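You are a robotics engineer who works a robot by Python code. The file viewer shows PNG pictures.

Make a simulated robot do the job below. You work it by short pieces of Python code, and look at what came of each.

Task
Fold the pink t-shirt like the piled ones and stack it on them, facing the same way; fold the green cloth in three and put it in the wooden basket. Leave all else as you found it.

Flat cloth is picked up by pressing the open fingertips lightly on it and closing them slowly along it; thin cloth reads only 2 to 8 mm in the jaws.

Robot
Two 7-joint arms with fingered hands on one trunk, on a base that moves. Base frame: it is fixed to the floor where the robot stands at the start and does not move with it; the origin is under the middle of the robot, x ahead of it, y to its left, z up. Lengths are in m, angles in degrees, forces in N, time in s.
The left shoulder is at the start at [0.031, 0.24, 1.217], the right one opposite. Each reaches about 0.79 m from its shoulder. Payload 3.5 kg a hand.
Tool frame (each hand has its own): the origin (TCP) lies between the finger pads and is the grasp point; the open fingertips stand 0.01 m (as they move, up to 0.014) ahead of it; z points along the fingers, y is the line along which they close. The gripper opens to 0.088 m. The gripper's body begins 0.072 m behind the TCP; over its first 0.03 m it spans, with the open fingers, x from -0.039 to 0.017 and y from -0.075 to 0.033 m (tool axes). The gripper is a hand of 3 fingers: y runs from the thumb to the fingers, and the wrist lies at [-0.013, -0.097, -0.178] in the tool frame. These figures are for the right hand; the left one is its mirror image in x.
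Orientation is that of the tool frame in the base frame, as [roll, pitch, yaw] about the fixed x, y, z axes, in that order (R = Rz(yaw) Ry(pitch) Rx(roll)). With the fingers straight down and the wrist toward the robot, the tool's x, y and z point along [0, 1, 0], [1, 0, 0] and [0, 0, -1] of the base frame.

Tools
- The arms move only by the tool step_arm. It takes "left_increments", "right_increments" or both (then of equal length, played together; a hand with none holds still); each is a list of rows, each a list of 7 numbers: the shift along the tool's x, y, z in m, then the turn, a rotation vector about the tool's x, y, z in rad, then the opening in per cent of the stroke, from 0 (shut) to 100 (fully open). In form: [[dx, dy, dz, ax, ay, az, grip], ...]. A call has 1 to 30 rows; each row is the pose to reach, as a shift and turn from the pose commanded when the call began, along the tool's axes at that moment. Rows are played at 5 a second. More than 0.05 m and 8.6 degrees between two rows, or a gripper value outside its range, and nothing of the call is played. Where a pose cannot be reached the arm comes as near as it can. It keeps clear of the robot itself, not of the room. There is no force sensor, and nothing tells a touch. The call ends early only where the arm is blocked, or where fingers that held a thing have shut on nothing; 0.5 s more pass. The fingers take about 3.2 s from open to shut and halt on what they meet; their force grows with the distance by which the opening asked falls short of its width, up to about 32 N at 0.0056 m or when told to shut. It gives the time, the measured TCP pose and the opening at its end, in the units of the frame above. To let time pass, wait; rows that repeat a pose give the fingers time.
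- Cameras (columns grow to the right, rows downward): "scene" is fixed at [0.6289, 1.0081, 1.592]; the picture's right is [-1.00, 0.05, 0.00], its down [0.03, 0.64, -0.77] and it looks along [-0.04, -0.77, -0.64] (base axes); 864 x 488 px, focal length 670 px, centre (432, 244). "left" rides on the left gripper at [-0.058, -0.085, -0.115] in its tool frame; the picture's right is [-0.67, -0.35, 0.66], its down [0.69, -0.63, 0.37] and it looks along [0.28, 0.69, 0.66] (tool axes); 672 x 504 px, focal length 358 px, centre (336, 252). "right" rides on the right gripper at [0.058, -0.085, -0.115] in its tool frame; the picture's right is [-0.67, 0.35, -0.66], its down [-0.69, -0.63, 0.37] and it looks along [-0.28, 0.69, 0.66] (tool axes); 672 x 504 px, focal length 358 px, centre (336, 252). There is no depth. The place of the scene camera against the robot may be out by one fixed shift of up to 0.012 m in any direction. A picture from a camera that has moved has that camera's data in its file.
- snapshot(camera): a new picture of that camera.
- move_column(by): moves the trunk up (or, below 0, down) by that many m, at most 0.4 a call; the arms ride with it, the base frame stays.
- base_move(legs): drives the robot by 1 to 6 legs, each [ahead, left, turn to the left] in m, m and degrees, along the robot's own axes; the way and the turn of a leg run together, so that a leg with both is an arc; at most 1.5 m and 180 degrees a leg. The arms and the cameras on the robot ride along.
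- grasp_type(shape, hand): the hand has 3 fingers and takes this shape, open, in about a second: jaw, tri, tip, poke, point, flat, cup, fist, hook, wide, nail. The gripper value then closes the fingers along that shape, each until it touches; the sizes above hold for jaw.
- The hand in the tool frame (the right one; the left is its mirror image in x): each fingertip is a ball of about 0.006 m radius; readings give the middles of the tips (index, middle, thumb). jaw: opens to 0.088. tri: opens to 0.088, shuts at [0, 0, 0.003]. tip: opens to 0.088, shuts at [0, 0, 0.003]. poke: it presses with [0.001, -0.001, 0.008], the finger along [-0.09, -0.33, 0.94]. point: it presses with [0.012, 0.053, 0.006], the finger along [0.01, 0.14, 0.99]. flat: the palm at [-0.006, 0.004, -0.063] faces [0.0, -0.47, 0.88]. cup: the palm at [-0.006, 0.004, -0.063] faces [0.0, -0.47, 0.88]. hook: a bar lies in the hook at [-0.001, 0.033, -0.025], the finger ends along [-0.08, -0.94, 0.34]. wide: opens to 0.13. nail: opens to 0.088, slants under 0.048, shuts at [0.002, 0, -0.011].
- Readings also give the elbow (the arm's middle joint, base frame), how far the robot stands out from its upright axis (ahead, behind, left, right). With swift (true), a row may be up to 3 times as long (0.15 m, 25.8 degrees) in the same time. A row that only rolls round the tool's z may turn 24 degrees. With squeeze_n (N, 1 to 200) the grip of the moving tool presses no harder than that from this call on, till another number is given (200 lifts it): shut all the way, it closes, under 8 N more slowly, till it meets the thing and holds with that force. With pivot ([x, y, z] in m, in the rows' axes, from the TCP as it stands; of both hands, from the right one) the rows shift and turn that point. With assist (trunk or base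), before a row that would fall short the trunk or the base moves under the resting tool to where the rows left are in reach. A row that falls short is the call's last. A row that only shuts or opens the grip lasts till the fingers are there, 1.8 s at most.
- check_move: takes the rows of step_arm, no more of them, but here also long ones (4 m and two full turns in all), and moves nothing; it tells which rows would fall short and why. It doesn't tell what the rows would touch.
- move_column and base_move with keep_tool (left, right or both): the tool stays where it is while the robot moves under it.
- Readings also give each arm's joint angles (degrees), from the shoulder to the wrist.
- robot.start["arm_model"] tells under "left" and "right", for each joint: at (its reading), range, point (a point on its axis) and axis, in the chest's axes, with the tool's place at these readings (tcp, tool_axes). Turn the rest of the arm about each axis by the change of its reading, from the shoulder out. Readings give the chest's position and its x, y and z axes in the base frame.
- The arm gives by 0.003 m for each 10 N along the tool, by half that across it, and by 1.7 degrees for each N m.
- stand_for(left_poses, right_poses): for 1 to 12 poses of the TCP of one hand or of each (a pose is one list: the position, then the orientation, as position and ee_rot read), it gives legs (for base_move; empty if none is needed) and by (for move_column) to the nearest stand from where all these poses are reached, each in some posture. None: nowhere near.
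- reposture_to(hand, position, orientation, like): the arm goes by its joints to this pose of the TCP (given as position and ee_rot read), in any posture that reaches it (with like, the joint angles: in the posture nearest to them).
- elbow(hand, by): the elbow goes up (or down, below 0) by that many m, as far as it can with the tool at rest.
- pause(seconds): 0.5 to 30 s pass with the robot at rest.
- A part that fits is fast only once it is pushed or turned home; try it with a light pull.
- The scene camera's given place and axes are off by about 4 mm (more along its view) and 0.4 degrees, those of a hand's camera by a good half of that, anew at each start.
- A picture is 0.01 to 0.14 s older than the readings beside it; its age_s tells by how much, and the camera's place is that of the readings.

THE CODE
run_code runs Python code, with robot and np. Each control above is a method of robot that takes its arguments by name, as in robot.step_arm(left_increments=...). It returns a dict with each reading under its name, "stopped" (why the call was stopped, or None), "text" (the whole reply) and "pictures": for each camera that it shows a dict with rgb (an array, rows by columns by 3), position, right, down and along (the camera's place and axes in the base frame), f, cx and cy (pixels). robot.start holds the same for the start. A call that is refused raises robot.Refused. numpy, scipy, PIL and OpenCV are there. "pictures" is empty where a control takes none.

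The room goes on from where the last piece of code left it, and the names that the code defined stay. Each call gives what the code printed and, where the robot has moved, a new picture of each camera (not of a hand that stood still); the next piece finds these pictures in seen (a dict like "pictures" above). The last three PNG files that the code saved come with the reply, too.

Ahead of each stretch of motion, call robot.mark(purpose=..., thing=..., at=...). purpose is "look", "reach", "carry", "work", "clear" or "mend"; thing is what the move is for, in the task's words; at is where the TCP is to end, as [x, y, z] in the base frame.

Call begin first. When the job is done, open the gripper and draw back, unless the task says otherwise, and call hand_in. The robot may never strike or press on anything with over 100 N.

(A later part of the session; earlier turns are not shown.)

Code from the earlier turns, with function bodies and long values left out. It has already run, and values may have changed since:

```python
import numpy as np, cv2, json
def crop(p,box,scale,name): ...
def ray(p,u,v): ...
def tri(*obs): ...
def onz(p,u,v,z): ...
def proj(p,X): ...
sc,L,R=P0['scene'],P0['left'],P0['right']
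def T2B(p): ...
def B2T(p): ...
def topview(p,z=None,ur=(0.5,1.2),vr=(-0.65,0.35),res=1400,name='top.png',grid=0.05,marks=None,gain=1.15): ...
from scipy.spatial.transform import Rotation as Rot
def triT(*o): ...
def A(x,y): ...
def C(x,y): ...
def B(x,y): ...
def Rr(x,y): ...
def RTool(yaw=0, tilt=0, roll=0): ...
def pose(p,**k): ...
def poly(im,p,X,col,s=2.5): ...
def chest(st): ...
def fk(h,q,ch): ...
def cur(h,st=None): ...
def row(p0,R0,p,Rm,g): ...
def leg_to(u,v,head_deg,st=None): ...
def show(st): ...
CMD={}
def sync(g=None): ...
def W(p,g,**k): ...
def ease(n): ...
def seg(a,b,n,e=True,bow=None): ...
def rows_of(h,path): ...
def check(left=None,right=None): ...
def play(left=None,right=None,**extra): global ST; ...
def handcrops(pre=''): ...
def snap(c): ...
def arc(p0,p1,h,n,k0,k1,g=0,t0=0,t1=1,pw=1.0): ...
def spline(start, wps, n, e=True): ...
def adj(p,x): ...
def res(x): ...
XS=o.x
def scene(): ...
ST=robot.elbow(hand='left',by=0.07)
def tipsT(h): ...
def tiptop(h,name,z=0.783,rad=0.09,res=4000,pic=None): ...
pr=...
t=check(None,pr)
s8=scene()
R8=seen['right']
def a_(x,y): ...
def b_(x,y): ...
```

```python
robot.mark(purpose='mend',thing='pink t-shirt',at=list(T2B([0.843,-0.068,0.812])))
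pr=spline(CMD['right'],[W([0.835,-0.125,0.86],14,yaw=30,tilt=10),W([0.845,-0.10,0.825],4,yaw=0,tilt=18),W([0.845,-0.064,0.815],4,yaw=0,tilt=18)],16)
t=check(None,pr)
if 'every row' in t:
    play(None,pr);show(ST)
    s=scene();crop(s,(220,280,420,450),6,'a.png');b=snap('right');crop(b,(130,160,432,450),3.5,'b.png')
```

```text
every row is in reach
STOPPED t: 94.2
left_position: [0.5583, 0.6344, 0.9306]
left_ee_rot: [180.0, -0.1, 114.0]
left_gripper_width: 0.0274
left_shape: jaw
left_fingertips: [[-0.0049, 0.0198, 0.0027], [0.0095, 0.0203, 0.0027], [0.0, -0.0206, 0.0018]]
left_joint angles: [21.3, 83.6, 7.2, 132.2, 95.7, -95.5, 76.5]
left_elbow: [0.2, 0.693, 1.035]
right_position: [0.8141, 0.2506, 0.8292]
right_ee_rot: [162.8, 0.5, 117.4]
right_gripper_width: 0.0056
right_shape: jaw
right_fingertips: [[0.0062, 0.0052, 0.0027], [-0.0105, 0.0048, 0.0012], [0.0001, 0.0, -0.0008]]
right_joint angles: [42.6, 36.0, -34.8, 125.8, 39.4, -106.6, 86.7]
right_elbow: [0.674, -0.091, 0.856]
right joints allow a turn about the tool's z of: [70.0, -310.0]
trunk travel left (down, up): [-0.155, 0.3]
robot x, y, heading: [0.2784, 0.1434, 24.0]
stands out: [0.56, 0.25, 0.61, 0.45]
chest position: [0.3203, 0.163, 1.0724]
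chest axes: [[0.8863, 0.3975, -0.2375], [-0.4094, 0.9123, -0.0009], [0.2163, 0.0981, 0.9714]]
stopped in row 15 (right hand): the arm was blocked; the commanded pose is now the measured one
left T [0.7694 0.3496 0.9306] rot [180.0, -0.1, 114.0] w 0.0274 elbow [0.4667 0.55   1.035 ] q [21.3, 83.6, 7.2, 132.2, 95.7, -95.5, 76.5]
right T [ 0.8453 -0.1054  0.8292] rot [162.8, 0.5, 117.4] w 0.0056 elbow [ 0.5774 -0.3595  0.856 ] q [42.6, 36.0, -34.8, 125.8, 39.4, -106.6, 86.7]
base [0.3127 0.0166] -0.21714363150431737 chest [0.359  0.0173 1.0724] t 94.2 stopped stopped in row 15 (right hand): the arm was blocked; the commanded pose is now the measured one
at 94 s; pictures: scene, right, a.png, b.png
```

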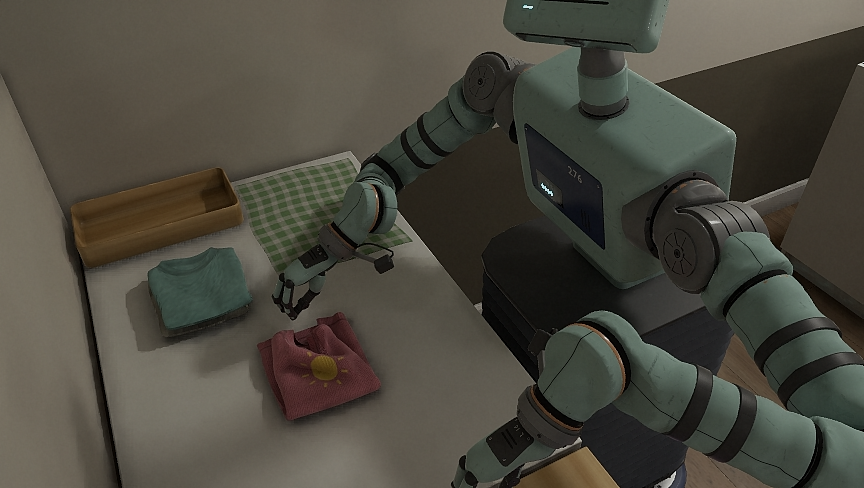

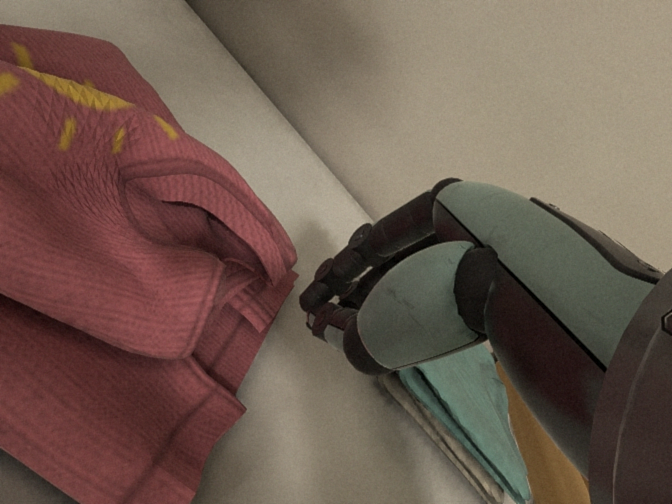

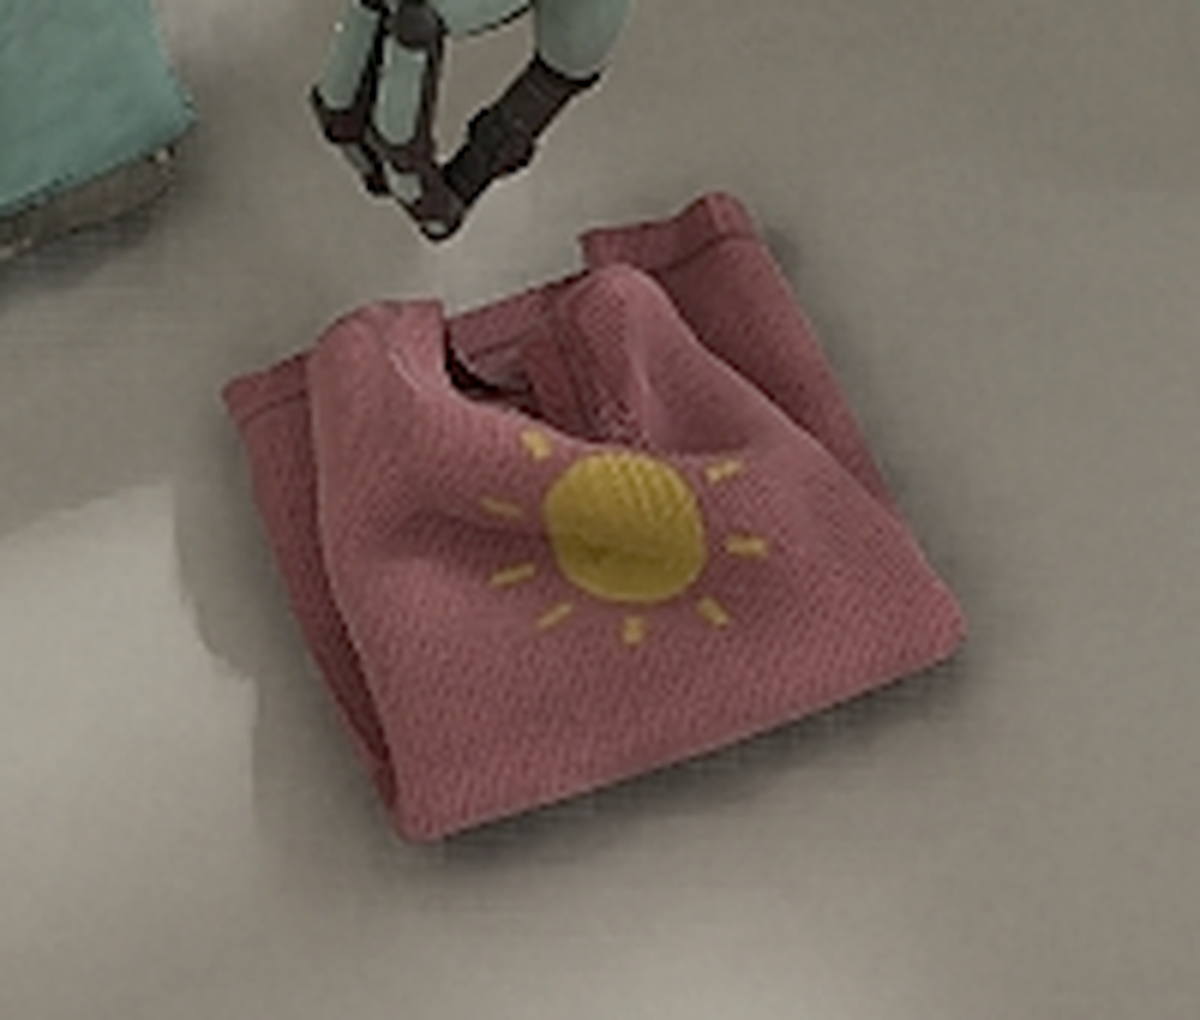

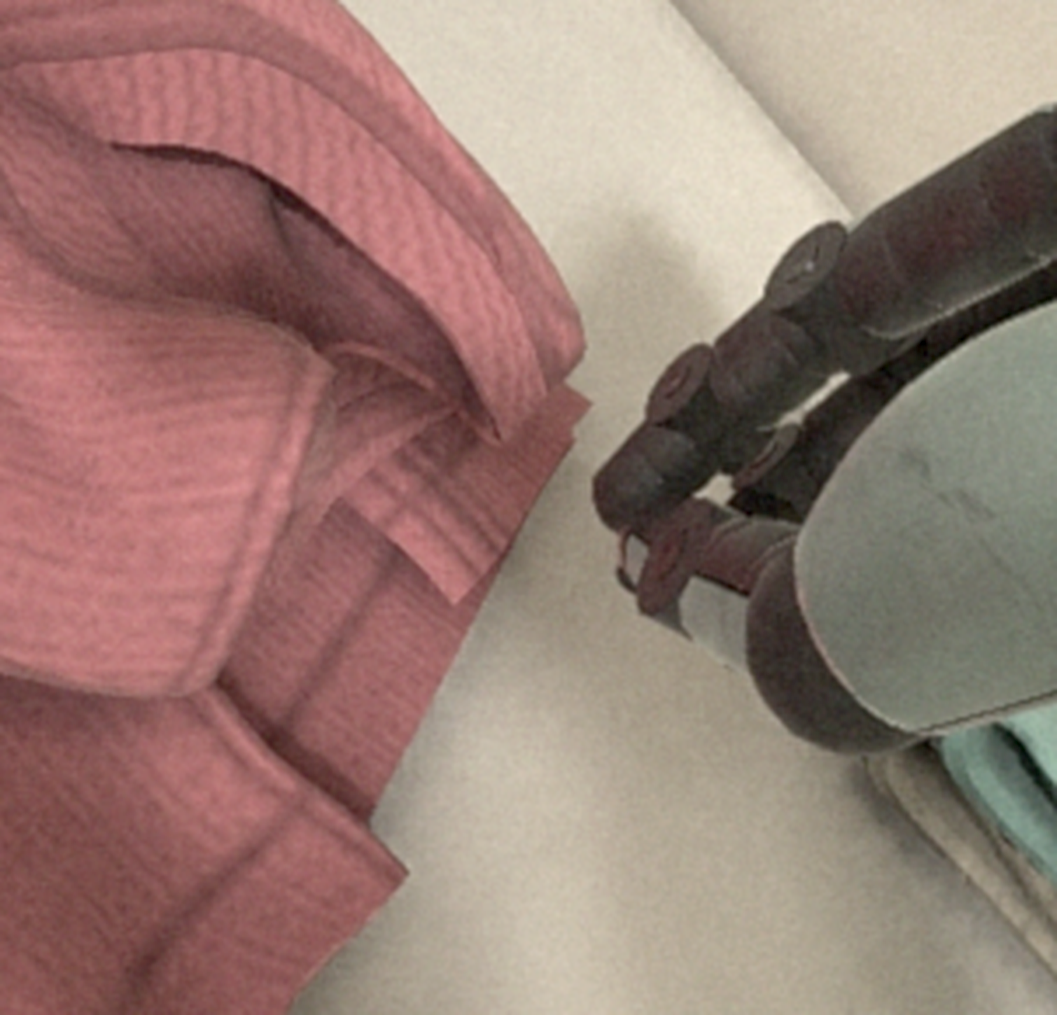

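```python
def jac(h,q,ch):
    p,Rm,_=fk(h,q,ch);J=np.zeros((6,7))
    for i in range(7):
        q2=np.array(q,float);q2[i]+=0.01
        p2,R2_,_=fk(h,q2,ch)
        J[:3,i]=(p2-p)/np.radians(0.01);J[3:,i]=Rot.from_matrix(R2_@Rm.T).as_rotvec()/np.radians(0.01)
    return p,Rm,J
def simik(h,q,path,ch,w=None):
    q=np.array(q,float);out=[]
    w=np.ones(7) if w is None else np.array(w,float)
    for P,Rg,_ in path:
        for it in range(6):
            p,Rm,J=jac(h,q,ch)
            e=np.r_[P-p,Rot.from_matrix(Rg@Rm.T).as_rotvec()]
            Jw=J*w
            dq=w*(Jw.T@np.linalg.solve(Jw@Jw.T+1e-5*np.eye(6),e))
            m=np.abs(dq).max()
            if m>0.3: dq*=0.3/m
            q+=np.degrees(dq)
            if np.linalg.norm(e)<3e-4: break
        out.append((q.copy(),np.array([B2T(x) for x in fk(h,q,ch)[2]]),np.linalg.norm(e)))
    return out
o=simik('right',[54.5,55.6,-23.5,108.2,120.7,-98.1,0.7],pr,chest(ST))
for q,pts,e in o[9:]: print(q.round(1),pts[3])
s=scene();topview(s,z=0.783,ur=(0.5,1.15),vr=(-0.62,-0.1),res=1600,name='a.png');topview(adj(sc,XS),z=0.783,ur=(0.5,1.15),vr=(-0.62,-0.1),res=1600,name='b.png');
```

```text
[ 43.3  45.1 -27.7 126.1  57.4 -93.4  66.3] [ 0.5778 -0.3987  0.8876]
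[ 42.4  41.4 -29.8 126.4  49.7 -98.   73.9] [ 0.5766 -0.3835  0.8727]
[  41.7   37.3  -32.   126.    42.7 -102.6   80.4] [ 0.5751 -0.366   0.8581]
[  41.2   33.2  -34.   125.    36.7 -107.2   85.9] [ 0.5736 -0.3471  0.845 ]
[  41.4   30.6  -35.6  123.7   33.8 -108.9   88.1] [ 0.5744 -0.3344  0.8389]
[  42.3   28.3  -37.3  122.2   32.1 -109.6   89. ] [ 0.5782 -0.3216  0.8357]
[  43.1   26.2  -38.7  120.7   30.8 -110.3   89.8] [ 0.5815 -0.31    0.8334]
at 94 s; pictures: a.png, b.png
```

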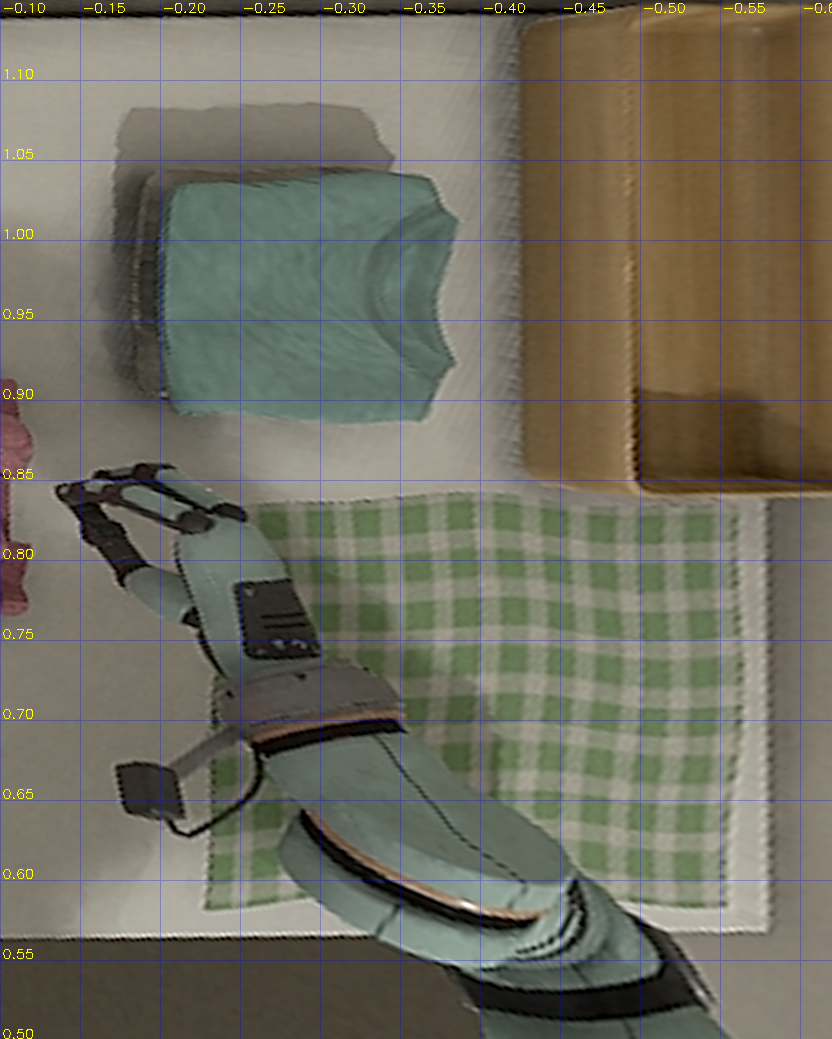

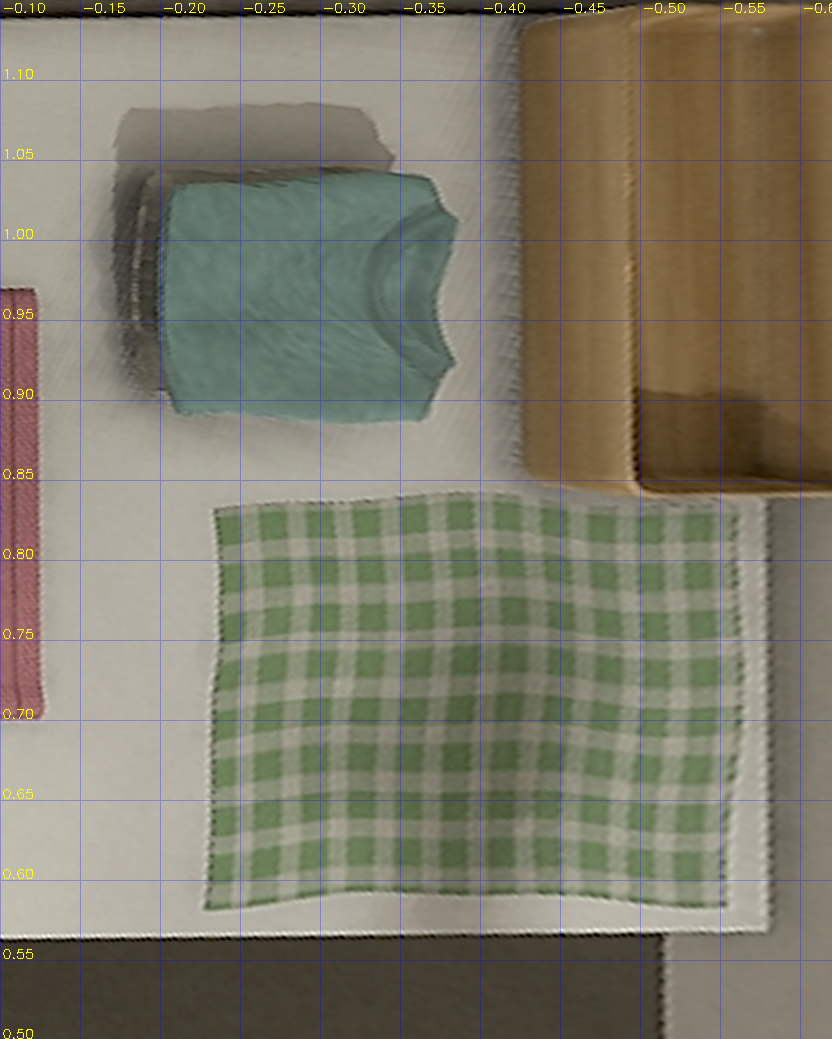

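```python
WALLV=-0.592;WALLU=1.143
def boxd(p,lo,hi):
    d=np.maximum(np.maximum(np.array(lo)-p,p-np.array(hi)),0);return np.linalg.norm(d)
OBS={'table':([0.555,-0.58,0.74],[1.135,0.27,0.782]),'basket':([0.84,-0.578,0.78],[1.135,-0.424,0.834]),'box':([0.835,0.29,0.78],[1.1,0.6,0.842]),'table2':([0.55,0.28,0.7],[1.13,1.2,0.78]),'pile':([0.885,-0.35,0.78],[1.035,-0.17,0.817])}
def spheres(h,pts,P,Rg):
    sg=1 if h=='right' else -1
    out=[('elbow',pts[3],0.058),('wrist',pts[5],0.06),('flange',pts[6],0.05)]
    for f in (0.33,0.66): out.append(('forearm',pts[3]+(pts[5]-pts[3])*f,0.055));out.append(('upper',pts[3]+(pts[1]-pts[3])*f,0.055))
    out.append(('shoulder',pts[1],0.075))
    out.append(('cam',B2T(P+Rg@np.array([sg*0.062,-0.092,-0.122])),0.025))
    out.append(('palm',B2T(P+Rg@np.array([sg*-0.011,-0.06,-0.12])),0.042))
    return out
def clearance(h,path,q=None,ch=None,verbose=True):
    q=ST[h+'_joint angles'] if q is None else q;ch=ch or chest(ST)
    o=simik(h,q,path,ch);worst={}
    for i,((qq,pts,e),(P,Rg,_)) in enumerate(zip(o,path)):
        for nm,c,r in spheres(h,pts,P,Rg):
            ds={k:boxd(c,*b)-r for k,b in OBS.items()};ds['wallR']=c[1]-WALLV-r;ds['wallB']=WALLU-c[0]-r
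            for k,dv in ds.items():
                if dv<worst.get((nm,k),(9,0))[0]: worst[(nm,k)]=(dv,i)
    w=sorted(worst.items(),key=lambda x:x[1][0])[:3]
    if verbose: print(h,'clear:',[(k,round(v[0],3),v[1]) for k,v in w],'end q',o[-1][0].round(0),'elbow',o[-1][1][3],'ikerr',round(max(x[2] for x in o),4))
    return w[0][1][0],o
def safe(left=None,right=None,m=0.02):
    ok=True
    for h,pa in (('left',left),('right',right)):
        if pa: ok&=clearance(h,pa)[0]>m
    return ok and 'every row' in check(left,right)
ST=robot.elbow(hand='right',by=0.09);show(ST)
pr=spline(CMD['right'],[W([0.845,-0.09,0.819],8,yaw=0,tilt=18),W([0.846,-0.060,0.815],8,yaw=0,tilt=18)],6)
if safe(None,pr):
    play(None,pr);show(ST)
    s=scene();crop(s,(220,280,420,450),6,'a.png');b=snap('right');crop(b,(130,160,432,450),3.5,'b.png')
```

```text
left T [0.7695 0.3493 0.9305] rot [180.0, -0.1, 114.0] w 0.0274 elbow [0.4667 0.55   1.035 ] q [21.2, 83.6, 7.2, 132.2, 95.7, -95.5, 76.5]
right T [ 0.8455 -0.1054  0.8296] rot [162.8, 0.5, 117.4] w 0.0056 elbow [ 0.6202 -0.4007  0.941 ] q [58.0, 51.2, -54.1, 126.6, 44.9, -101.7, 106.1]
base [0.3128 0.0164] -0.21714363150431737 chest [0.3592 0.0171 1.0724] t 95.2 stopped None
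right clear: [(('elbow', 'table'), np.float64(0.071), 5), (('palm', 'table'), np.float64(0.087), 5), (('forearm', 'table'), np.float64(0.089), 5)] end q [  59.   40.  -57.  121.   42. -110.  112.] elbow [ 0.6377 -0.3501  0.9115] ikerr 0.0001
every row is in reach
right err mm [ 0.3 -0.4  0. ] tips [[0.0046, 0.0084, 0.0042], [-0.0105, 0.0091, 0.0021], [-0.0014, -0.01, 0.0036]]
left T [0.7696 0.3495 0.9304] rot [180.0, -0.1, 114.0] w 0.0274 elbow [0.4667 0.55   1.035 ] q [21.2, 83.6, 7.2, 132.2, 95.7, -95.6, 76.5]
right T [ 0.8463 -0.0604  0.815 ] rot [162.0, -0.3, 114.3] w 0.0041 elbow [ 0.6366 -0.3521  0.912 ] q [59.0, 40.2, -56.9, 121.4, 42.2, -110.5, 112.4]
base [0.3128 0.0164] -0.21714363150431737 chest [0.3594 0.0172 1.0723] t 97.2 stopped None
at 97 s; pictures: scene, right, a.png, b.png
```

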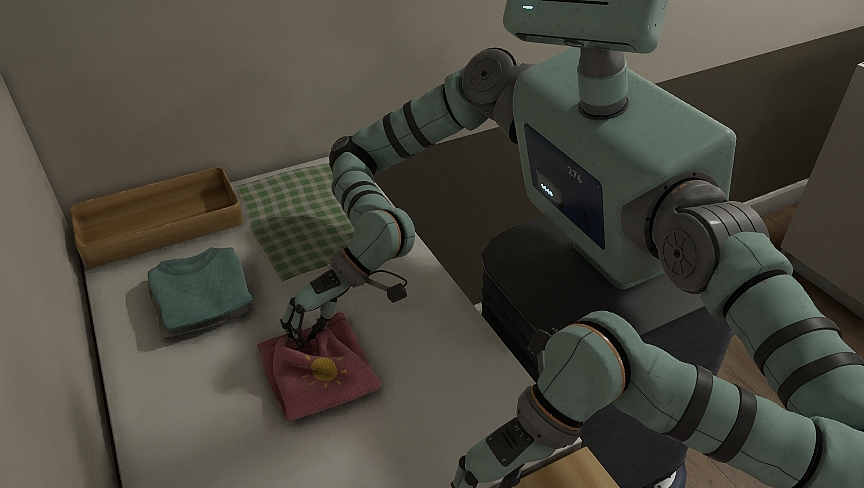

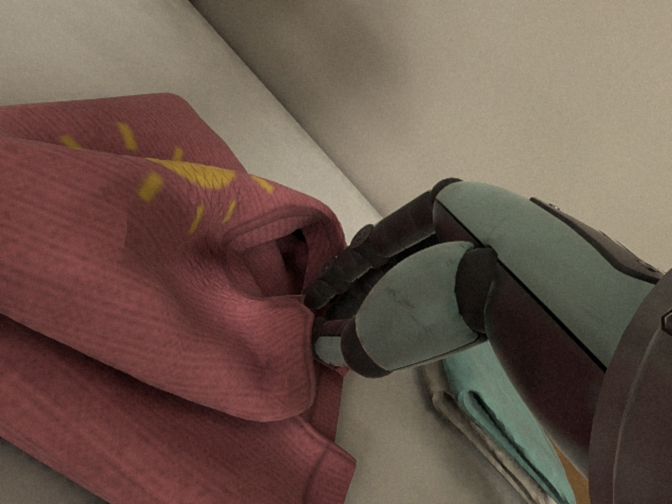

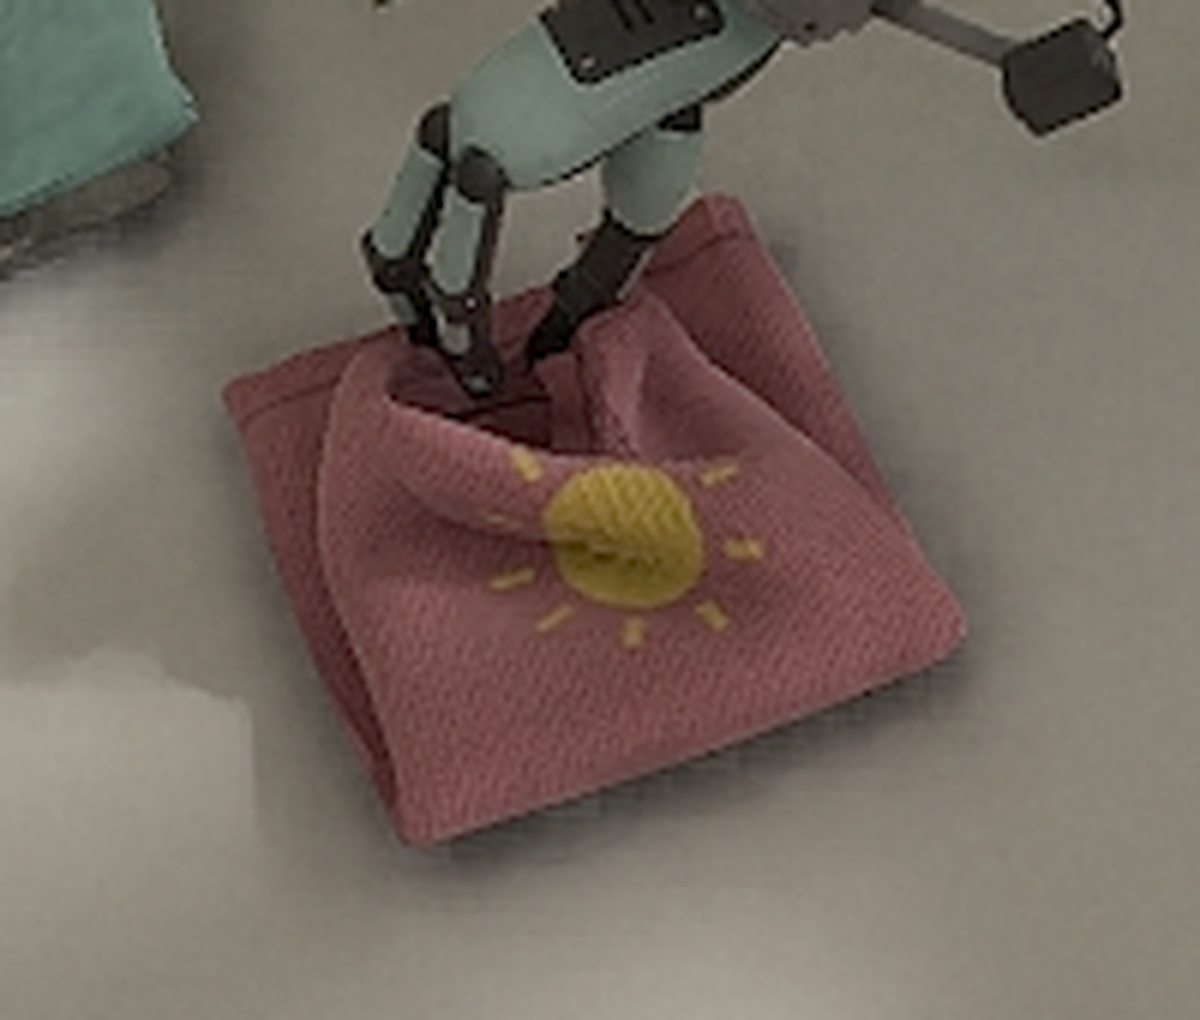

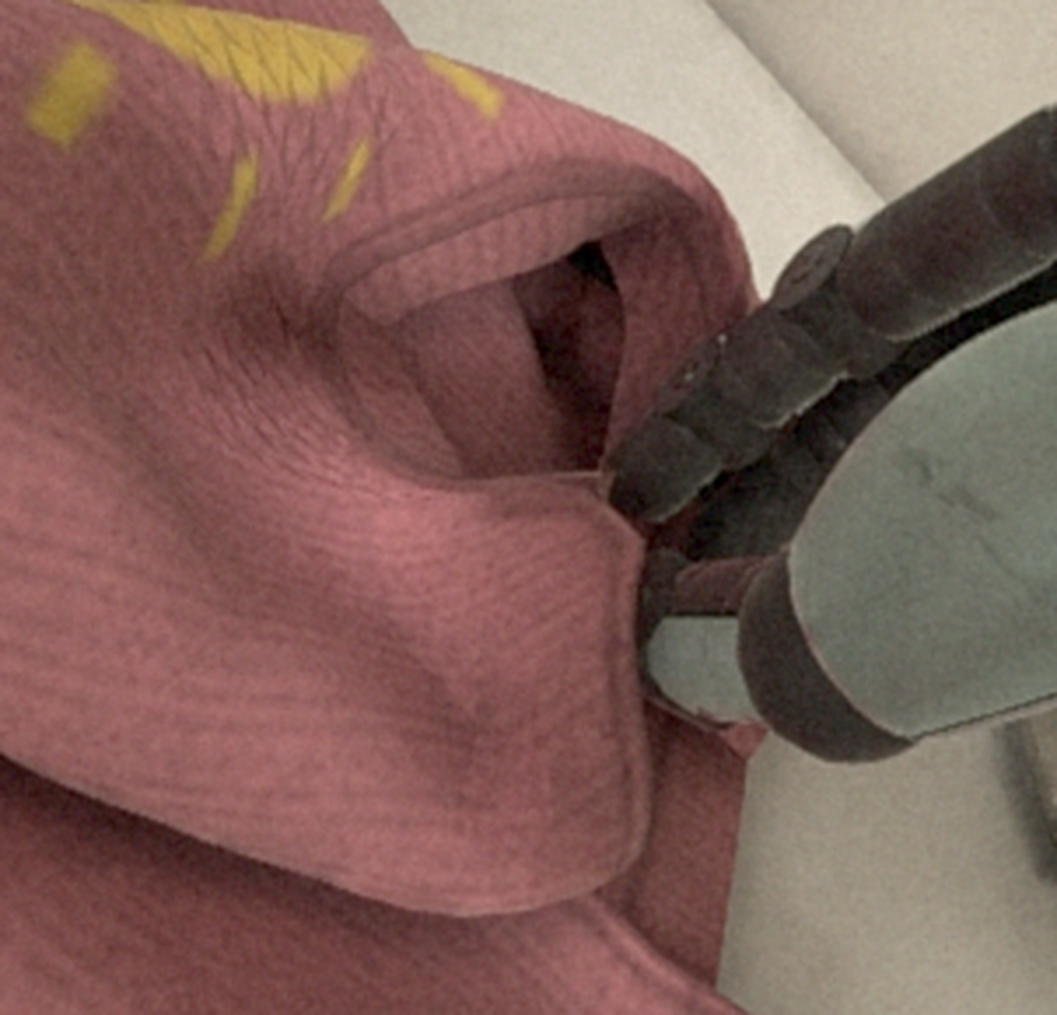

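```python
k=dict(yaw=0,tilt=16)
pr=spline(CMD['right'],[W([0.848,-0.062,0.838],6,**k),W([0.851,-0.044,0.842],6,**k),W([0.851,-0.040,0.812],6,**k)],10)
if safe(None,pr):
    play(None,pr);show(ST)
    s=scene();crop(s,(220,280,420,450),6,'a.png');b=snap('right');crop(b,(130,160,432,450),3.5,'b.png')
```

```text
right clear: [(('elbow', 'table'), np.float64(0.071), 9), (('palm', 'table'), np.float64(0.087), 9), (('forearm', 'table'), np.float64(0.089), 9)] end q [  61.   36.  -57.  117.   44. -112.  112.] elbow [ 0.6481 -0.3298  0.9107] ikerr 0.0002
every row is in reach
right err mm [-0.  -0.5 -0.6] tips [[0.0045, 0.0077, 0.004], [-0.0099, 0.0086, 0.0031], [-0.0004, -0.0089, 0.0026]]
left T [0.7696 0.3496 0.9303] rot [180.0, -0.1, 114.0] w 0.0274 elbow [0.4667 0.55   1.035 ] q [21.2, 83.6, 7.3, 132.3, 95.7, -95.6, 76.5]
right T [ 0.851  -0.0405  0.8114] rot [164.0, -0.1, 114.3] w 0.0026 elbow [ 0.646  -0.3311  0.909 ] q [60.8, 36.2, -57.0, 117.5, 44.3, -112.1, 112.3]
base [0.3128 0.0164] -0.21714363150431737 chest [0.3595 0.0174 1.0722] t 99.7 stopped None
at 100 s; pictures: scene, right, a.png, b.png
```

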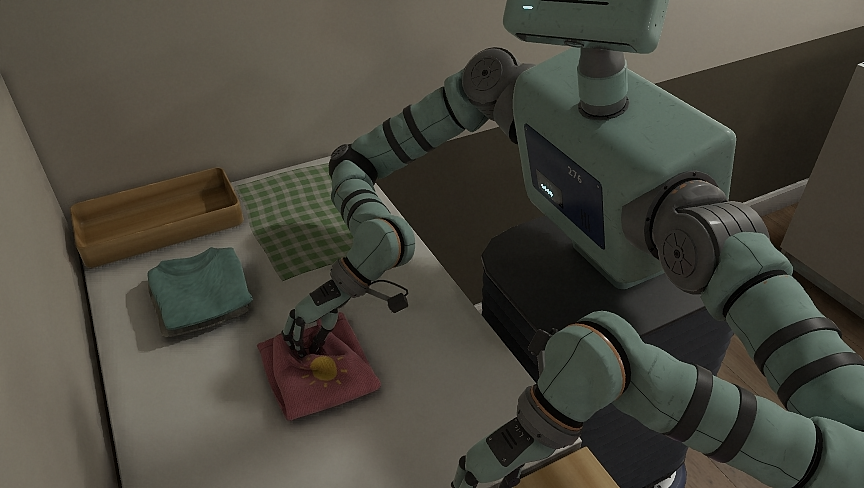

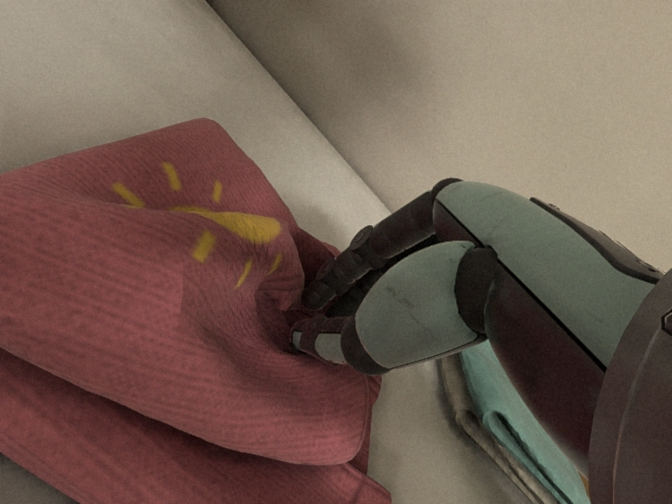

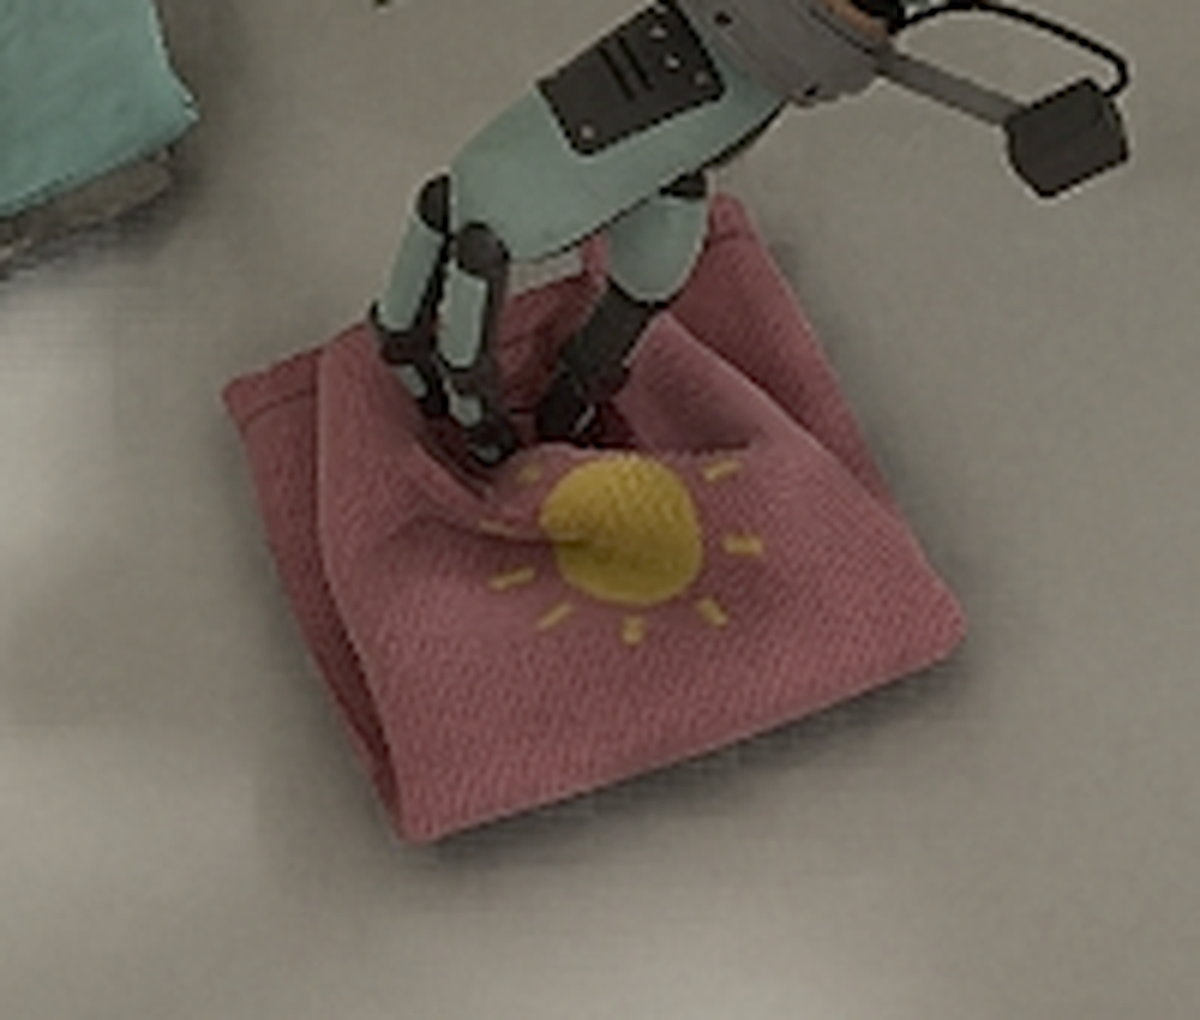

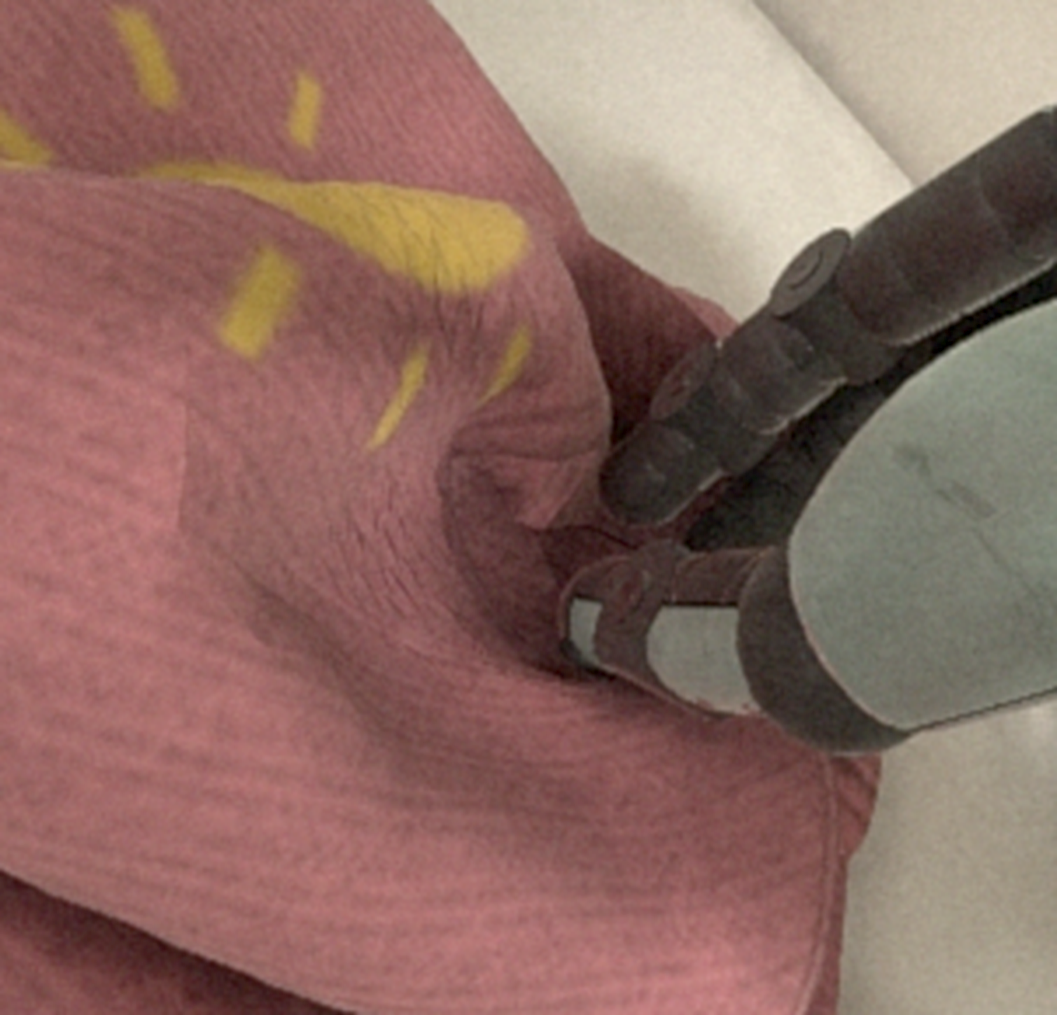

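```python
pr=spline(CMD['right'],[W([0.846,-0.05,0.810],45,tilt=5),W([0.841,-0.068,0.809],92,tilt=0)],15,e=False)
if safe(None,pr):
    play(None,pr);show(ST)
    s=scene();crop(s,(220,280,420,450),6,'a.png');b=snap('right');crop(b,(100,100,460,500),2.8,'b.png')
```

```text
right clear: [(('elbow', 'table'), np.float64(0.07), 0), (('palm', 'table'), np.float64(0.089), 0), (('forearm', 'table'), np.float64(0.09), 0)] end q [  62.   39.  -50.  115.   67. -115.  108.] elbow [ 0.6498 -0.3449  0.9249] ikerr 0.0002
every row is in reach
right err mm [-0.3 -0.7  0.4] tips [[0.0061, 0.0465, 0.003], [-0.0105, 0.0464, 0.0037], [0.0007, -0.0468, 0.0022]]
left T [0.7697 0.3494 0.9304] rot [180.0, -0.1, 114.0] w 0.0274 elbow [0.4667 0.55   1.035 ] q [21.2, 83.6, 7.3, 132.3, 95.7, -95.6, 76.5]
right T [ 0.8407 -0.0687  0.8094] rot [-179.9, -0.2, 114.4] w 0.0803 elbow [ 0.649  -0.3489  0.928 ] q [62.3, 40.2, -50.3, 115.2, 67.2, -114.5, 108.1]
base [0.3128 0.0164] -0.21714363150431737 chest [0.3595 0.0172 1.0721] t 103.3 stopped None
at 103 s; pictures: scene, right, a.png, b.png
```

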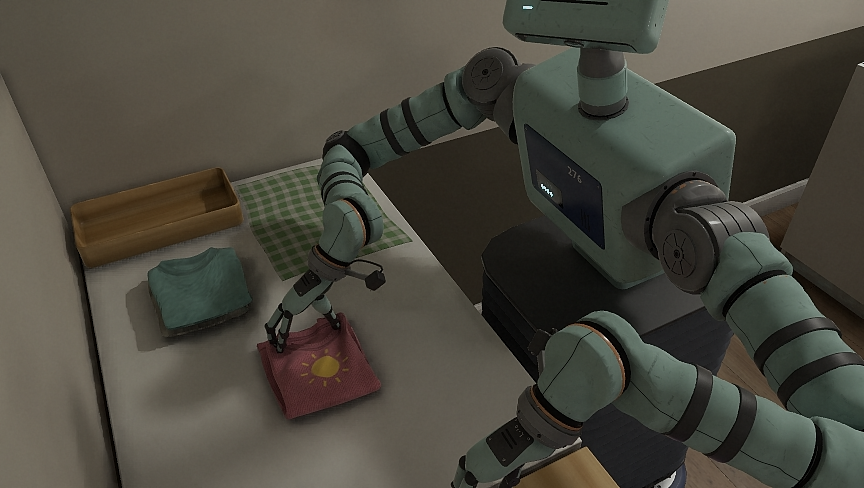

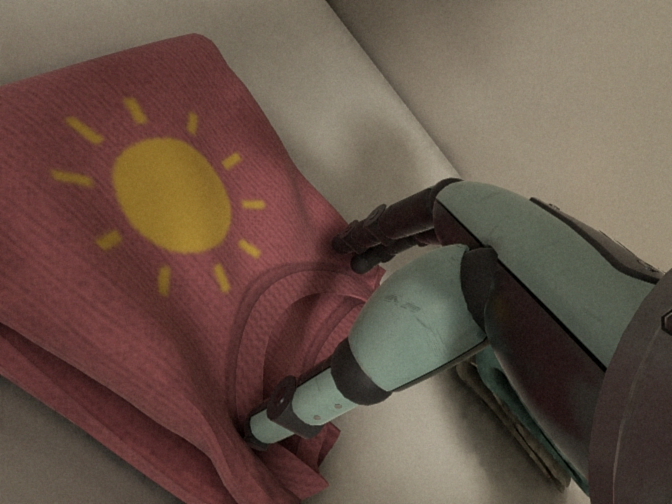

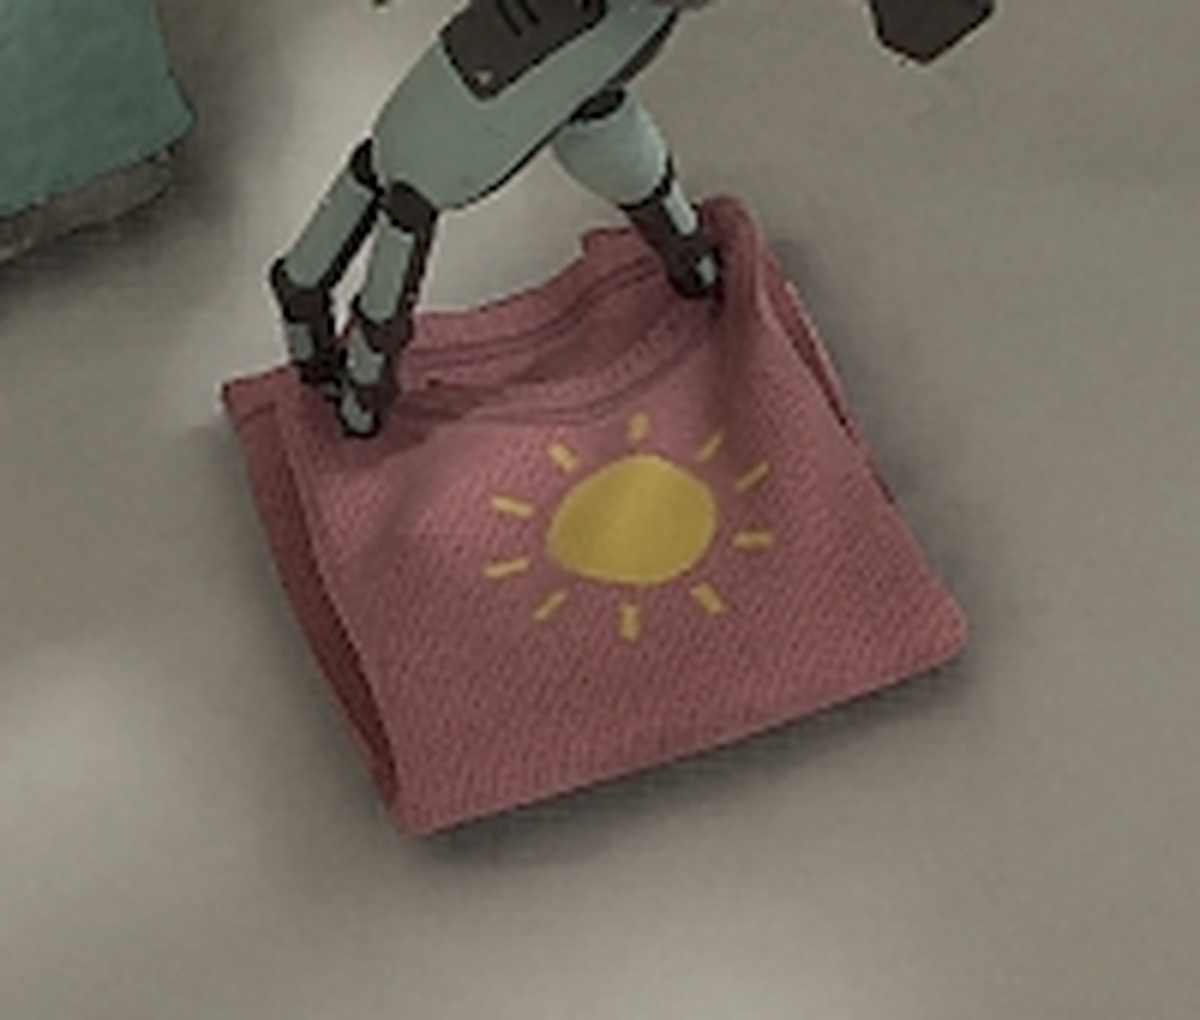

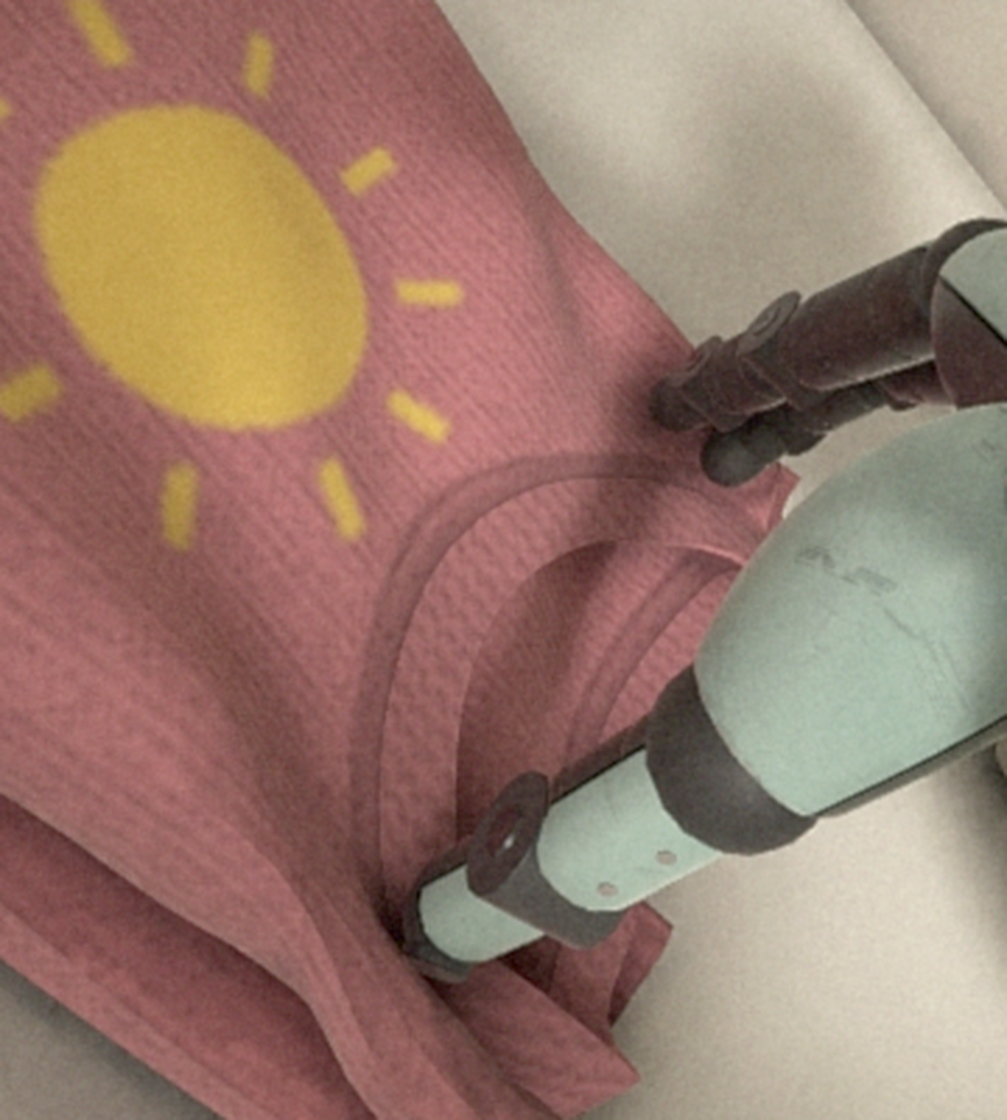

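```python
robot.mark(purpose='reach',thing='pink t-shirt',at=list(T2B([0.895,-0.062,0.86])))
pr=spline(CMD['right'],[W([0.836,-0.078,0.814],100),W([0.836,-0.083,0.845],98,yaw=3),W([0.87,-0.072,0.868],70,yaw=13),W([0.895,-0.062,0.858],50,yaw=20)],16)
pl=spline(CMD['left'],[W([0.83,0.17,0.915],42,yaw=-12),W([0.895,0.045,0.858],50,yaw=-20)],16)
if safe(pl,pr):
    play(pl,pr);show(ST)
    s=scene();topview(s,z=0.80,ur=(0.7,1.0),vr=(-0.2,0.2),res=2500,name='c.png');tiptop('left','a.png',z=0.795,rad=0.13,res=3500);tiptop('right','b.png',z=0.795,rad=0.13,res=3500);
```

```text
left clear: [(('elbow', 'table2'), np.float64(0.112), 15), (('elbow', 'table'), np.float64(0.121), 15), (('forearm', 'box'), np.float64(0.124), 15)] end q [  71.   33.  -45.   99.   70. -101.   76.] elbow [0.6829 0.3337 0.9495] ikerr 0.0
right clear: [(('elbow', 'table'), np.float64(0.088), 0), (('palm', 'table'), np.float64(0.106), 0), (('forearm', 'table'), np.float64(0.111), 0)] end q [ 67.  41. -43. 104.  73. -98.  72.] elbow [ 0.6668 -0.3433  0.954 ] ikerr 0.0002
every row is in reach
left err mm [-0.   0.2 -0.3] tips [[-0.0051, 0.0282, 0.003], [0.0084, 0.0279, 0.0034], [-0.0002, -0.0283, 0.0022]]
right err mm [ 0.3 -1.4  0.2] tips [[0.0054, 0.0284, 0.0038], [-0.0092, 0.0279, 0.003], [-0.0003, -0.0288, 0.0032]]
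left T [0.895  0.0452 0.8577] rot [179.9, 0.0, 94.2] w 0.0429 elbow [0.6805 0.3354 0.951 ] q [70.8, 33.0, -44.7, 100.1, 70.6, -101.5, 76.7]
right T [ 0.8953 -0.0634  0.8582] rot [-179.9, 0.0, 134.1] w 0.0437 elbow [ 0.665 -0.345  0.956] q [67.7, 41.0, -42.7, 104.3, 73.5, -98.4, 72.9]
base [0.3128 0.0164] -0.21714363150431737 chest [0.3606 0.016  1.0724] t 107.8 stopped None
at 108 s; pictures: scene, right, left, c.png, a.png, b.png
```

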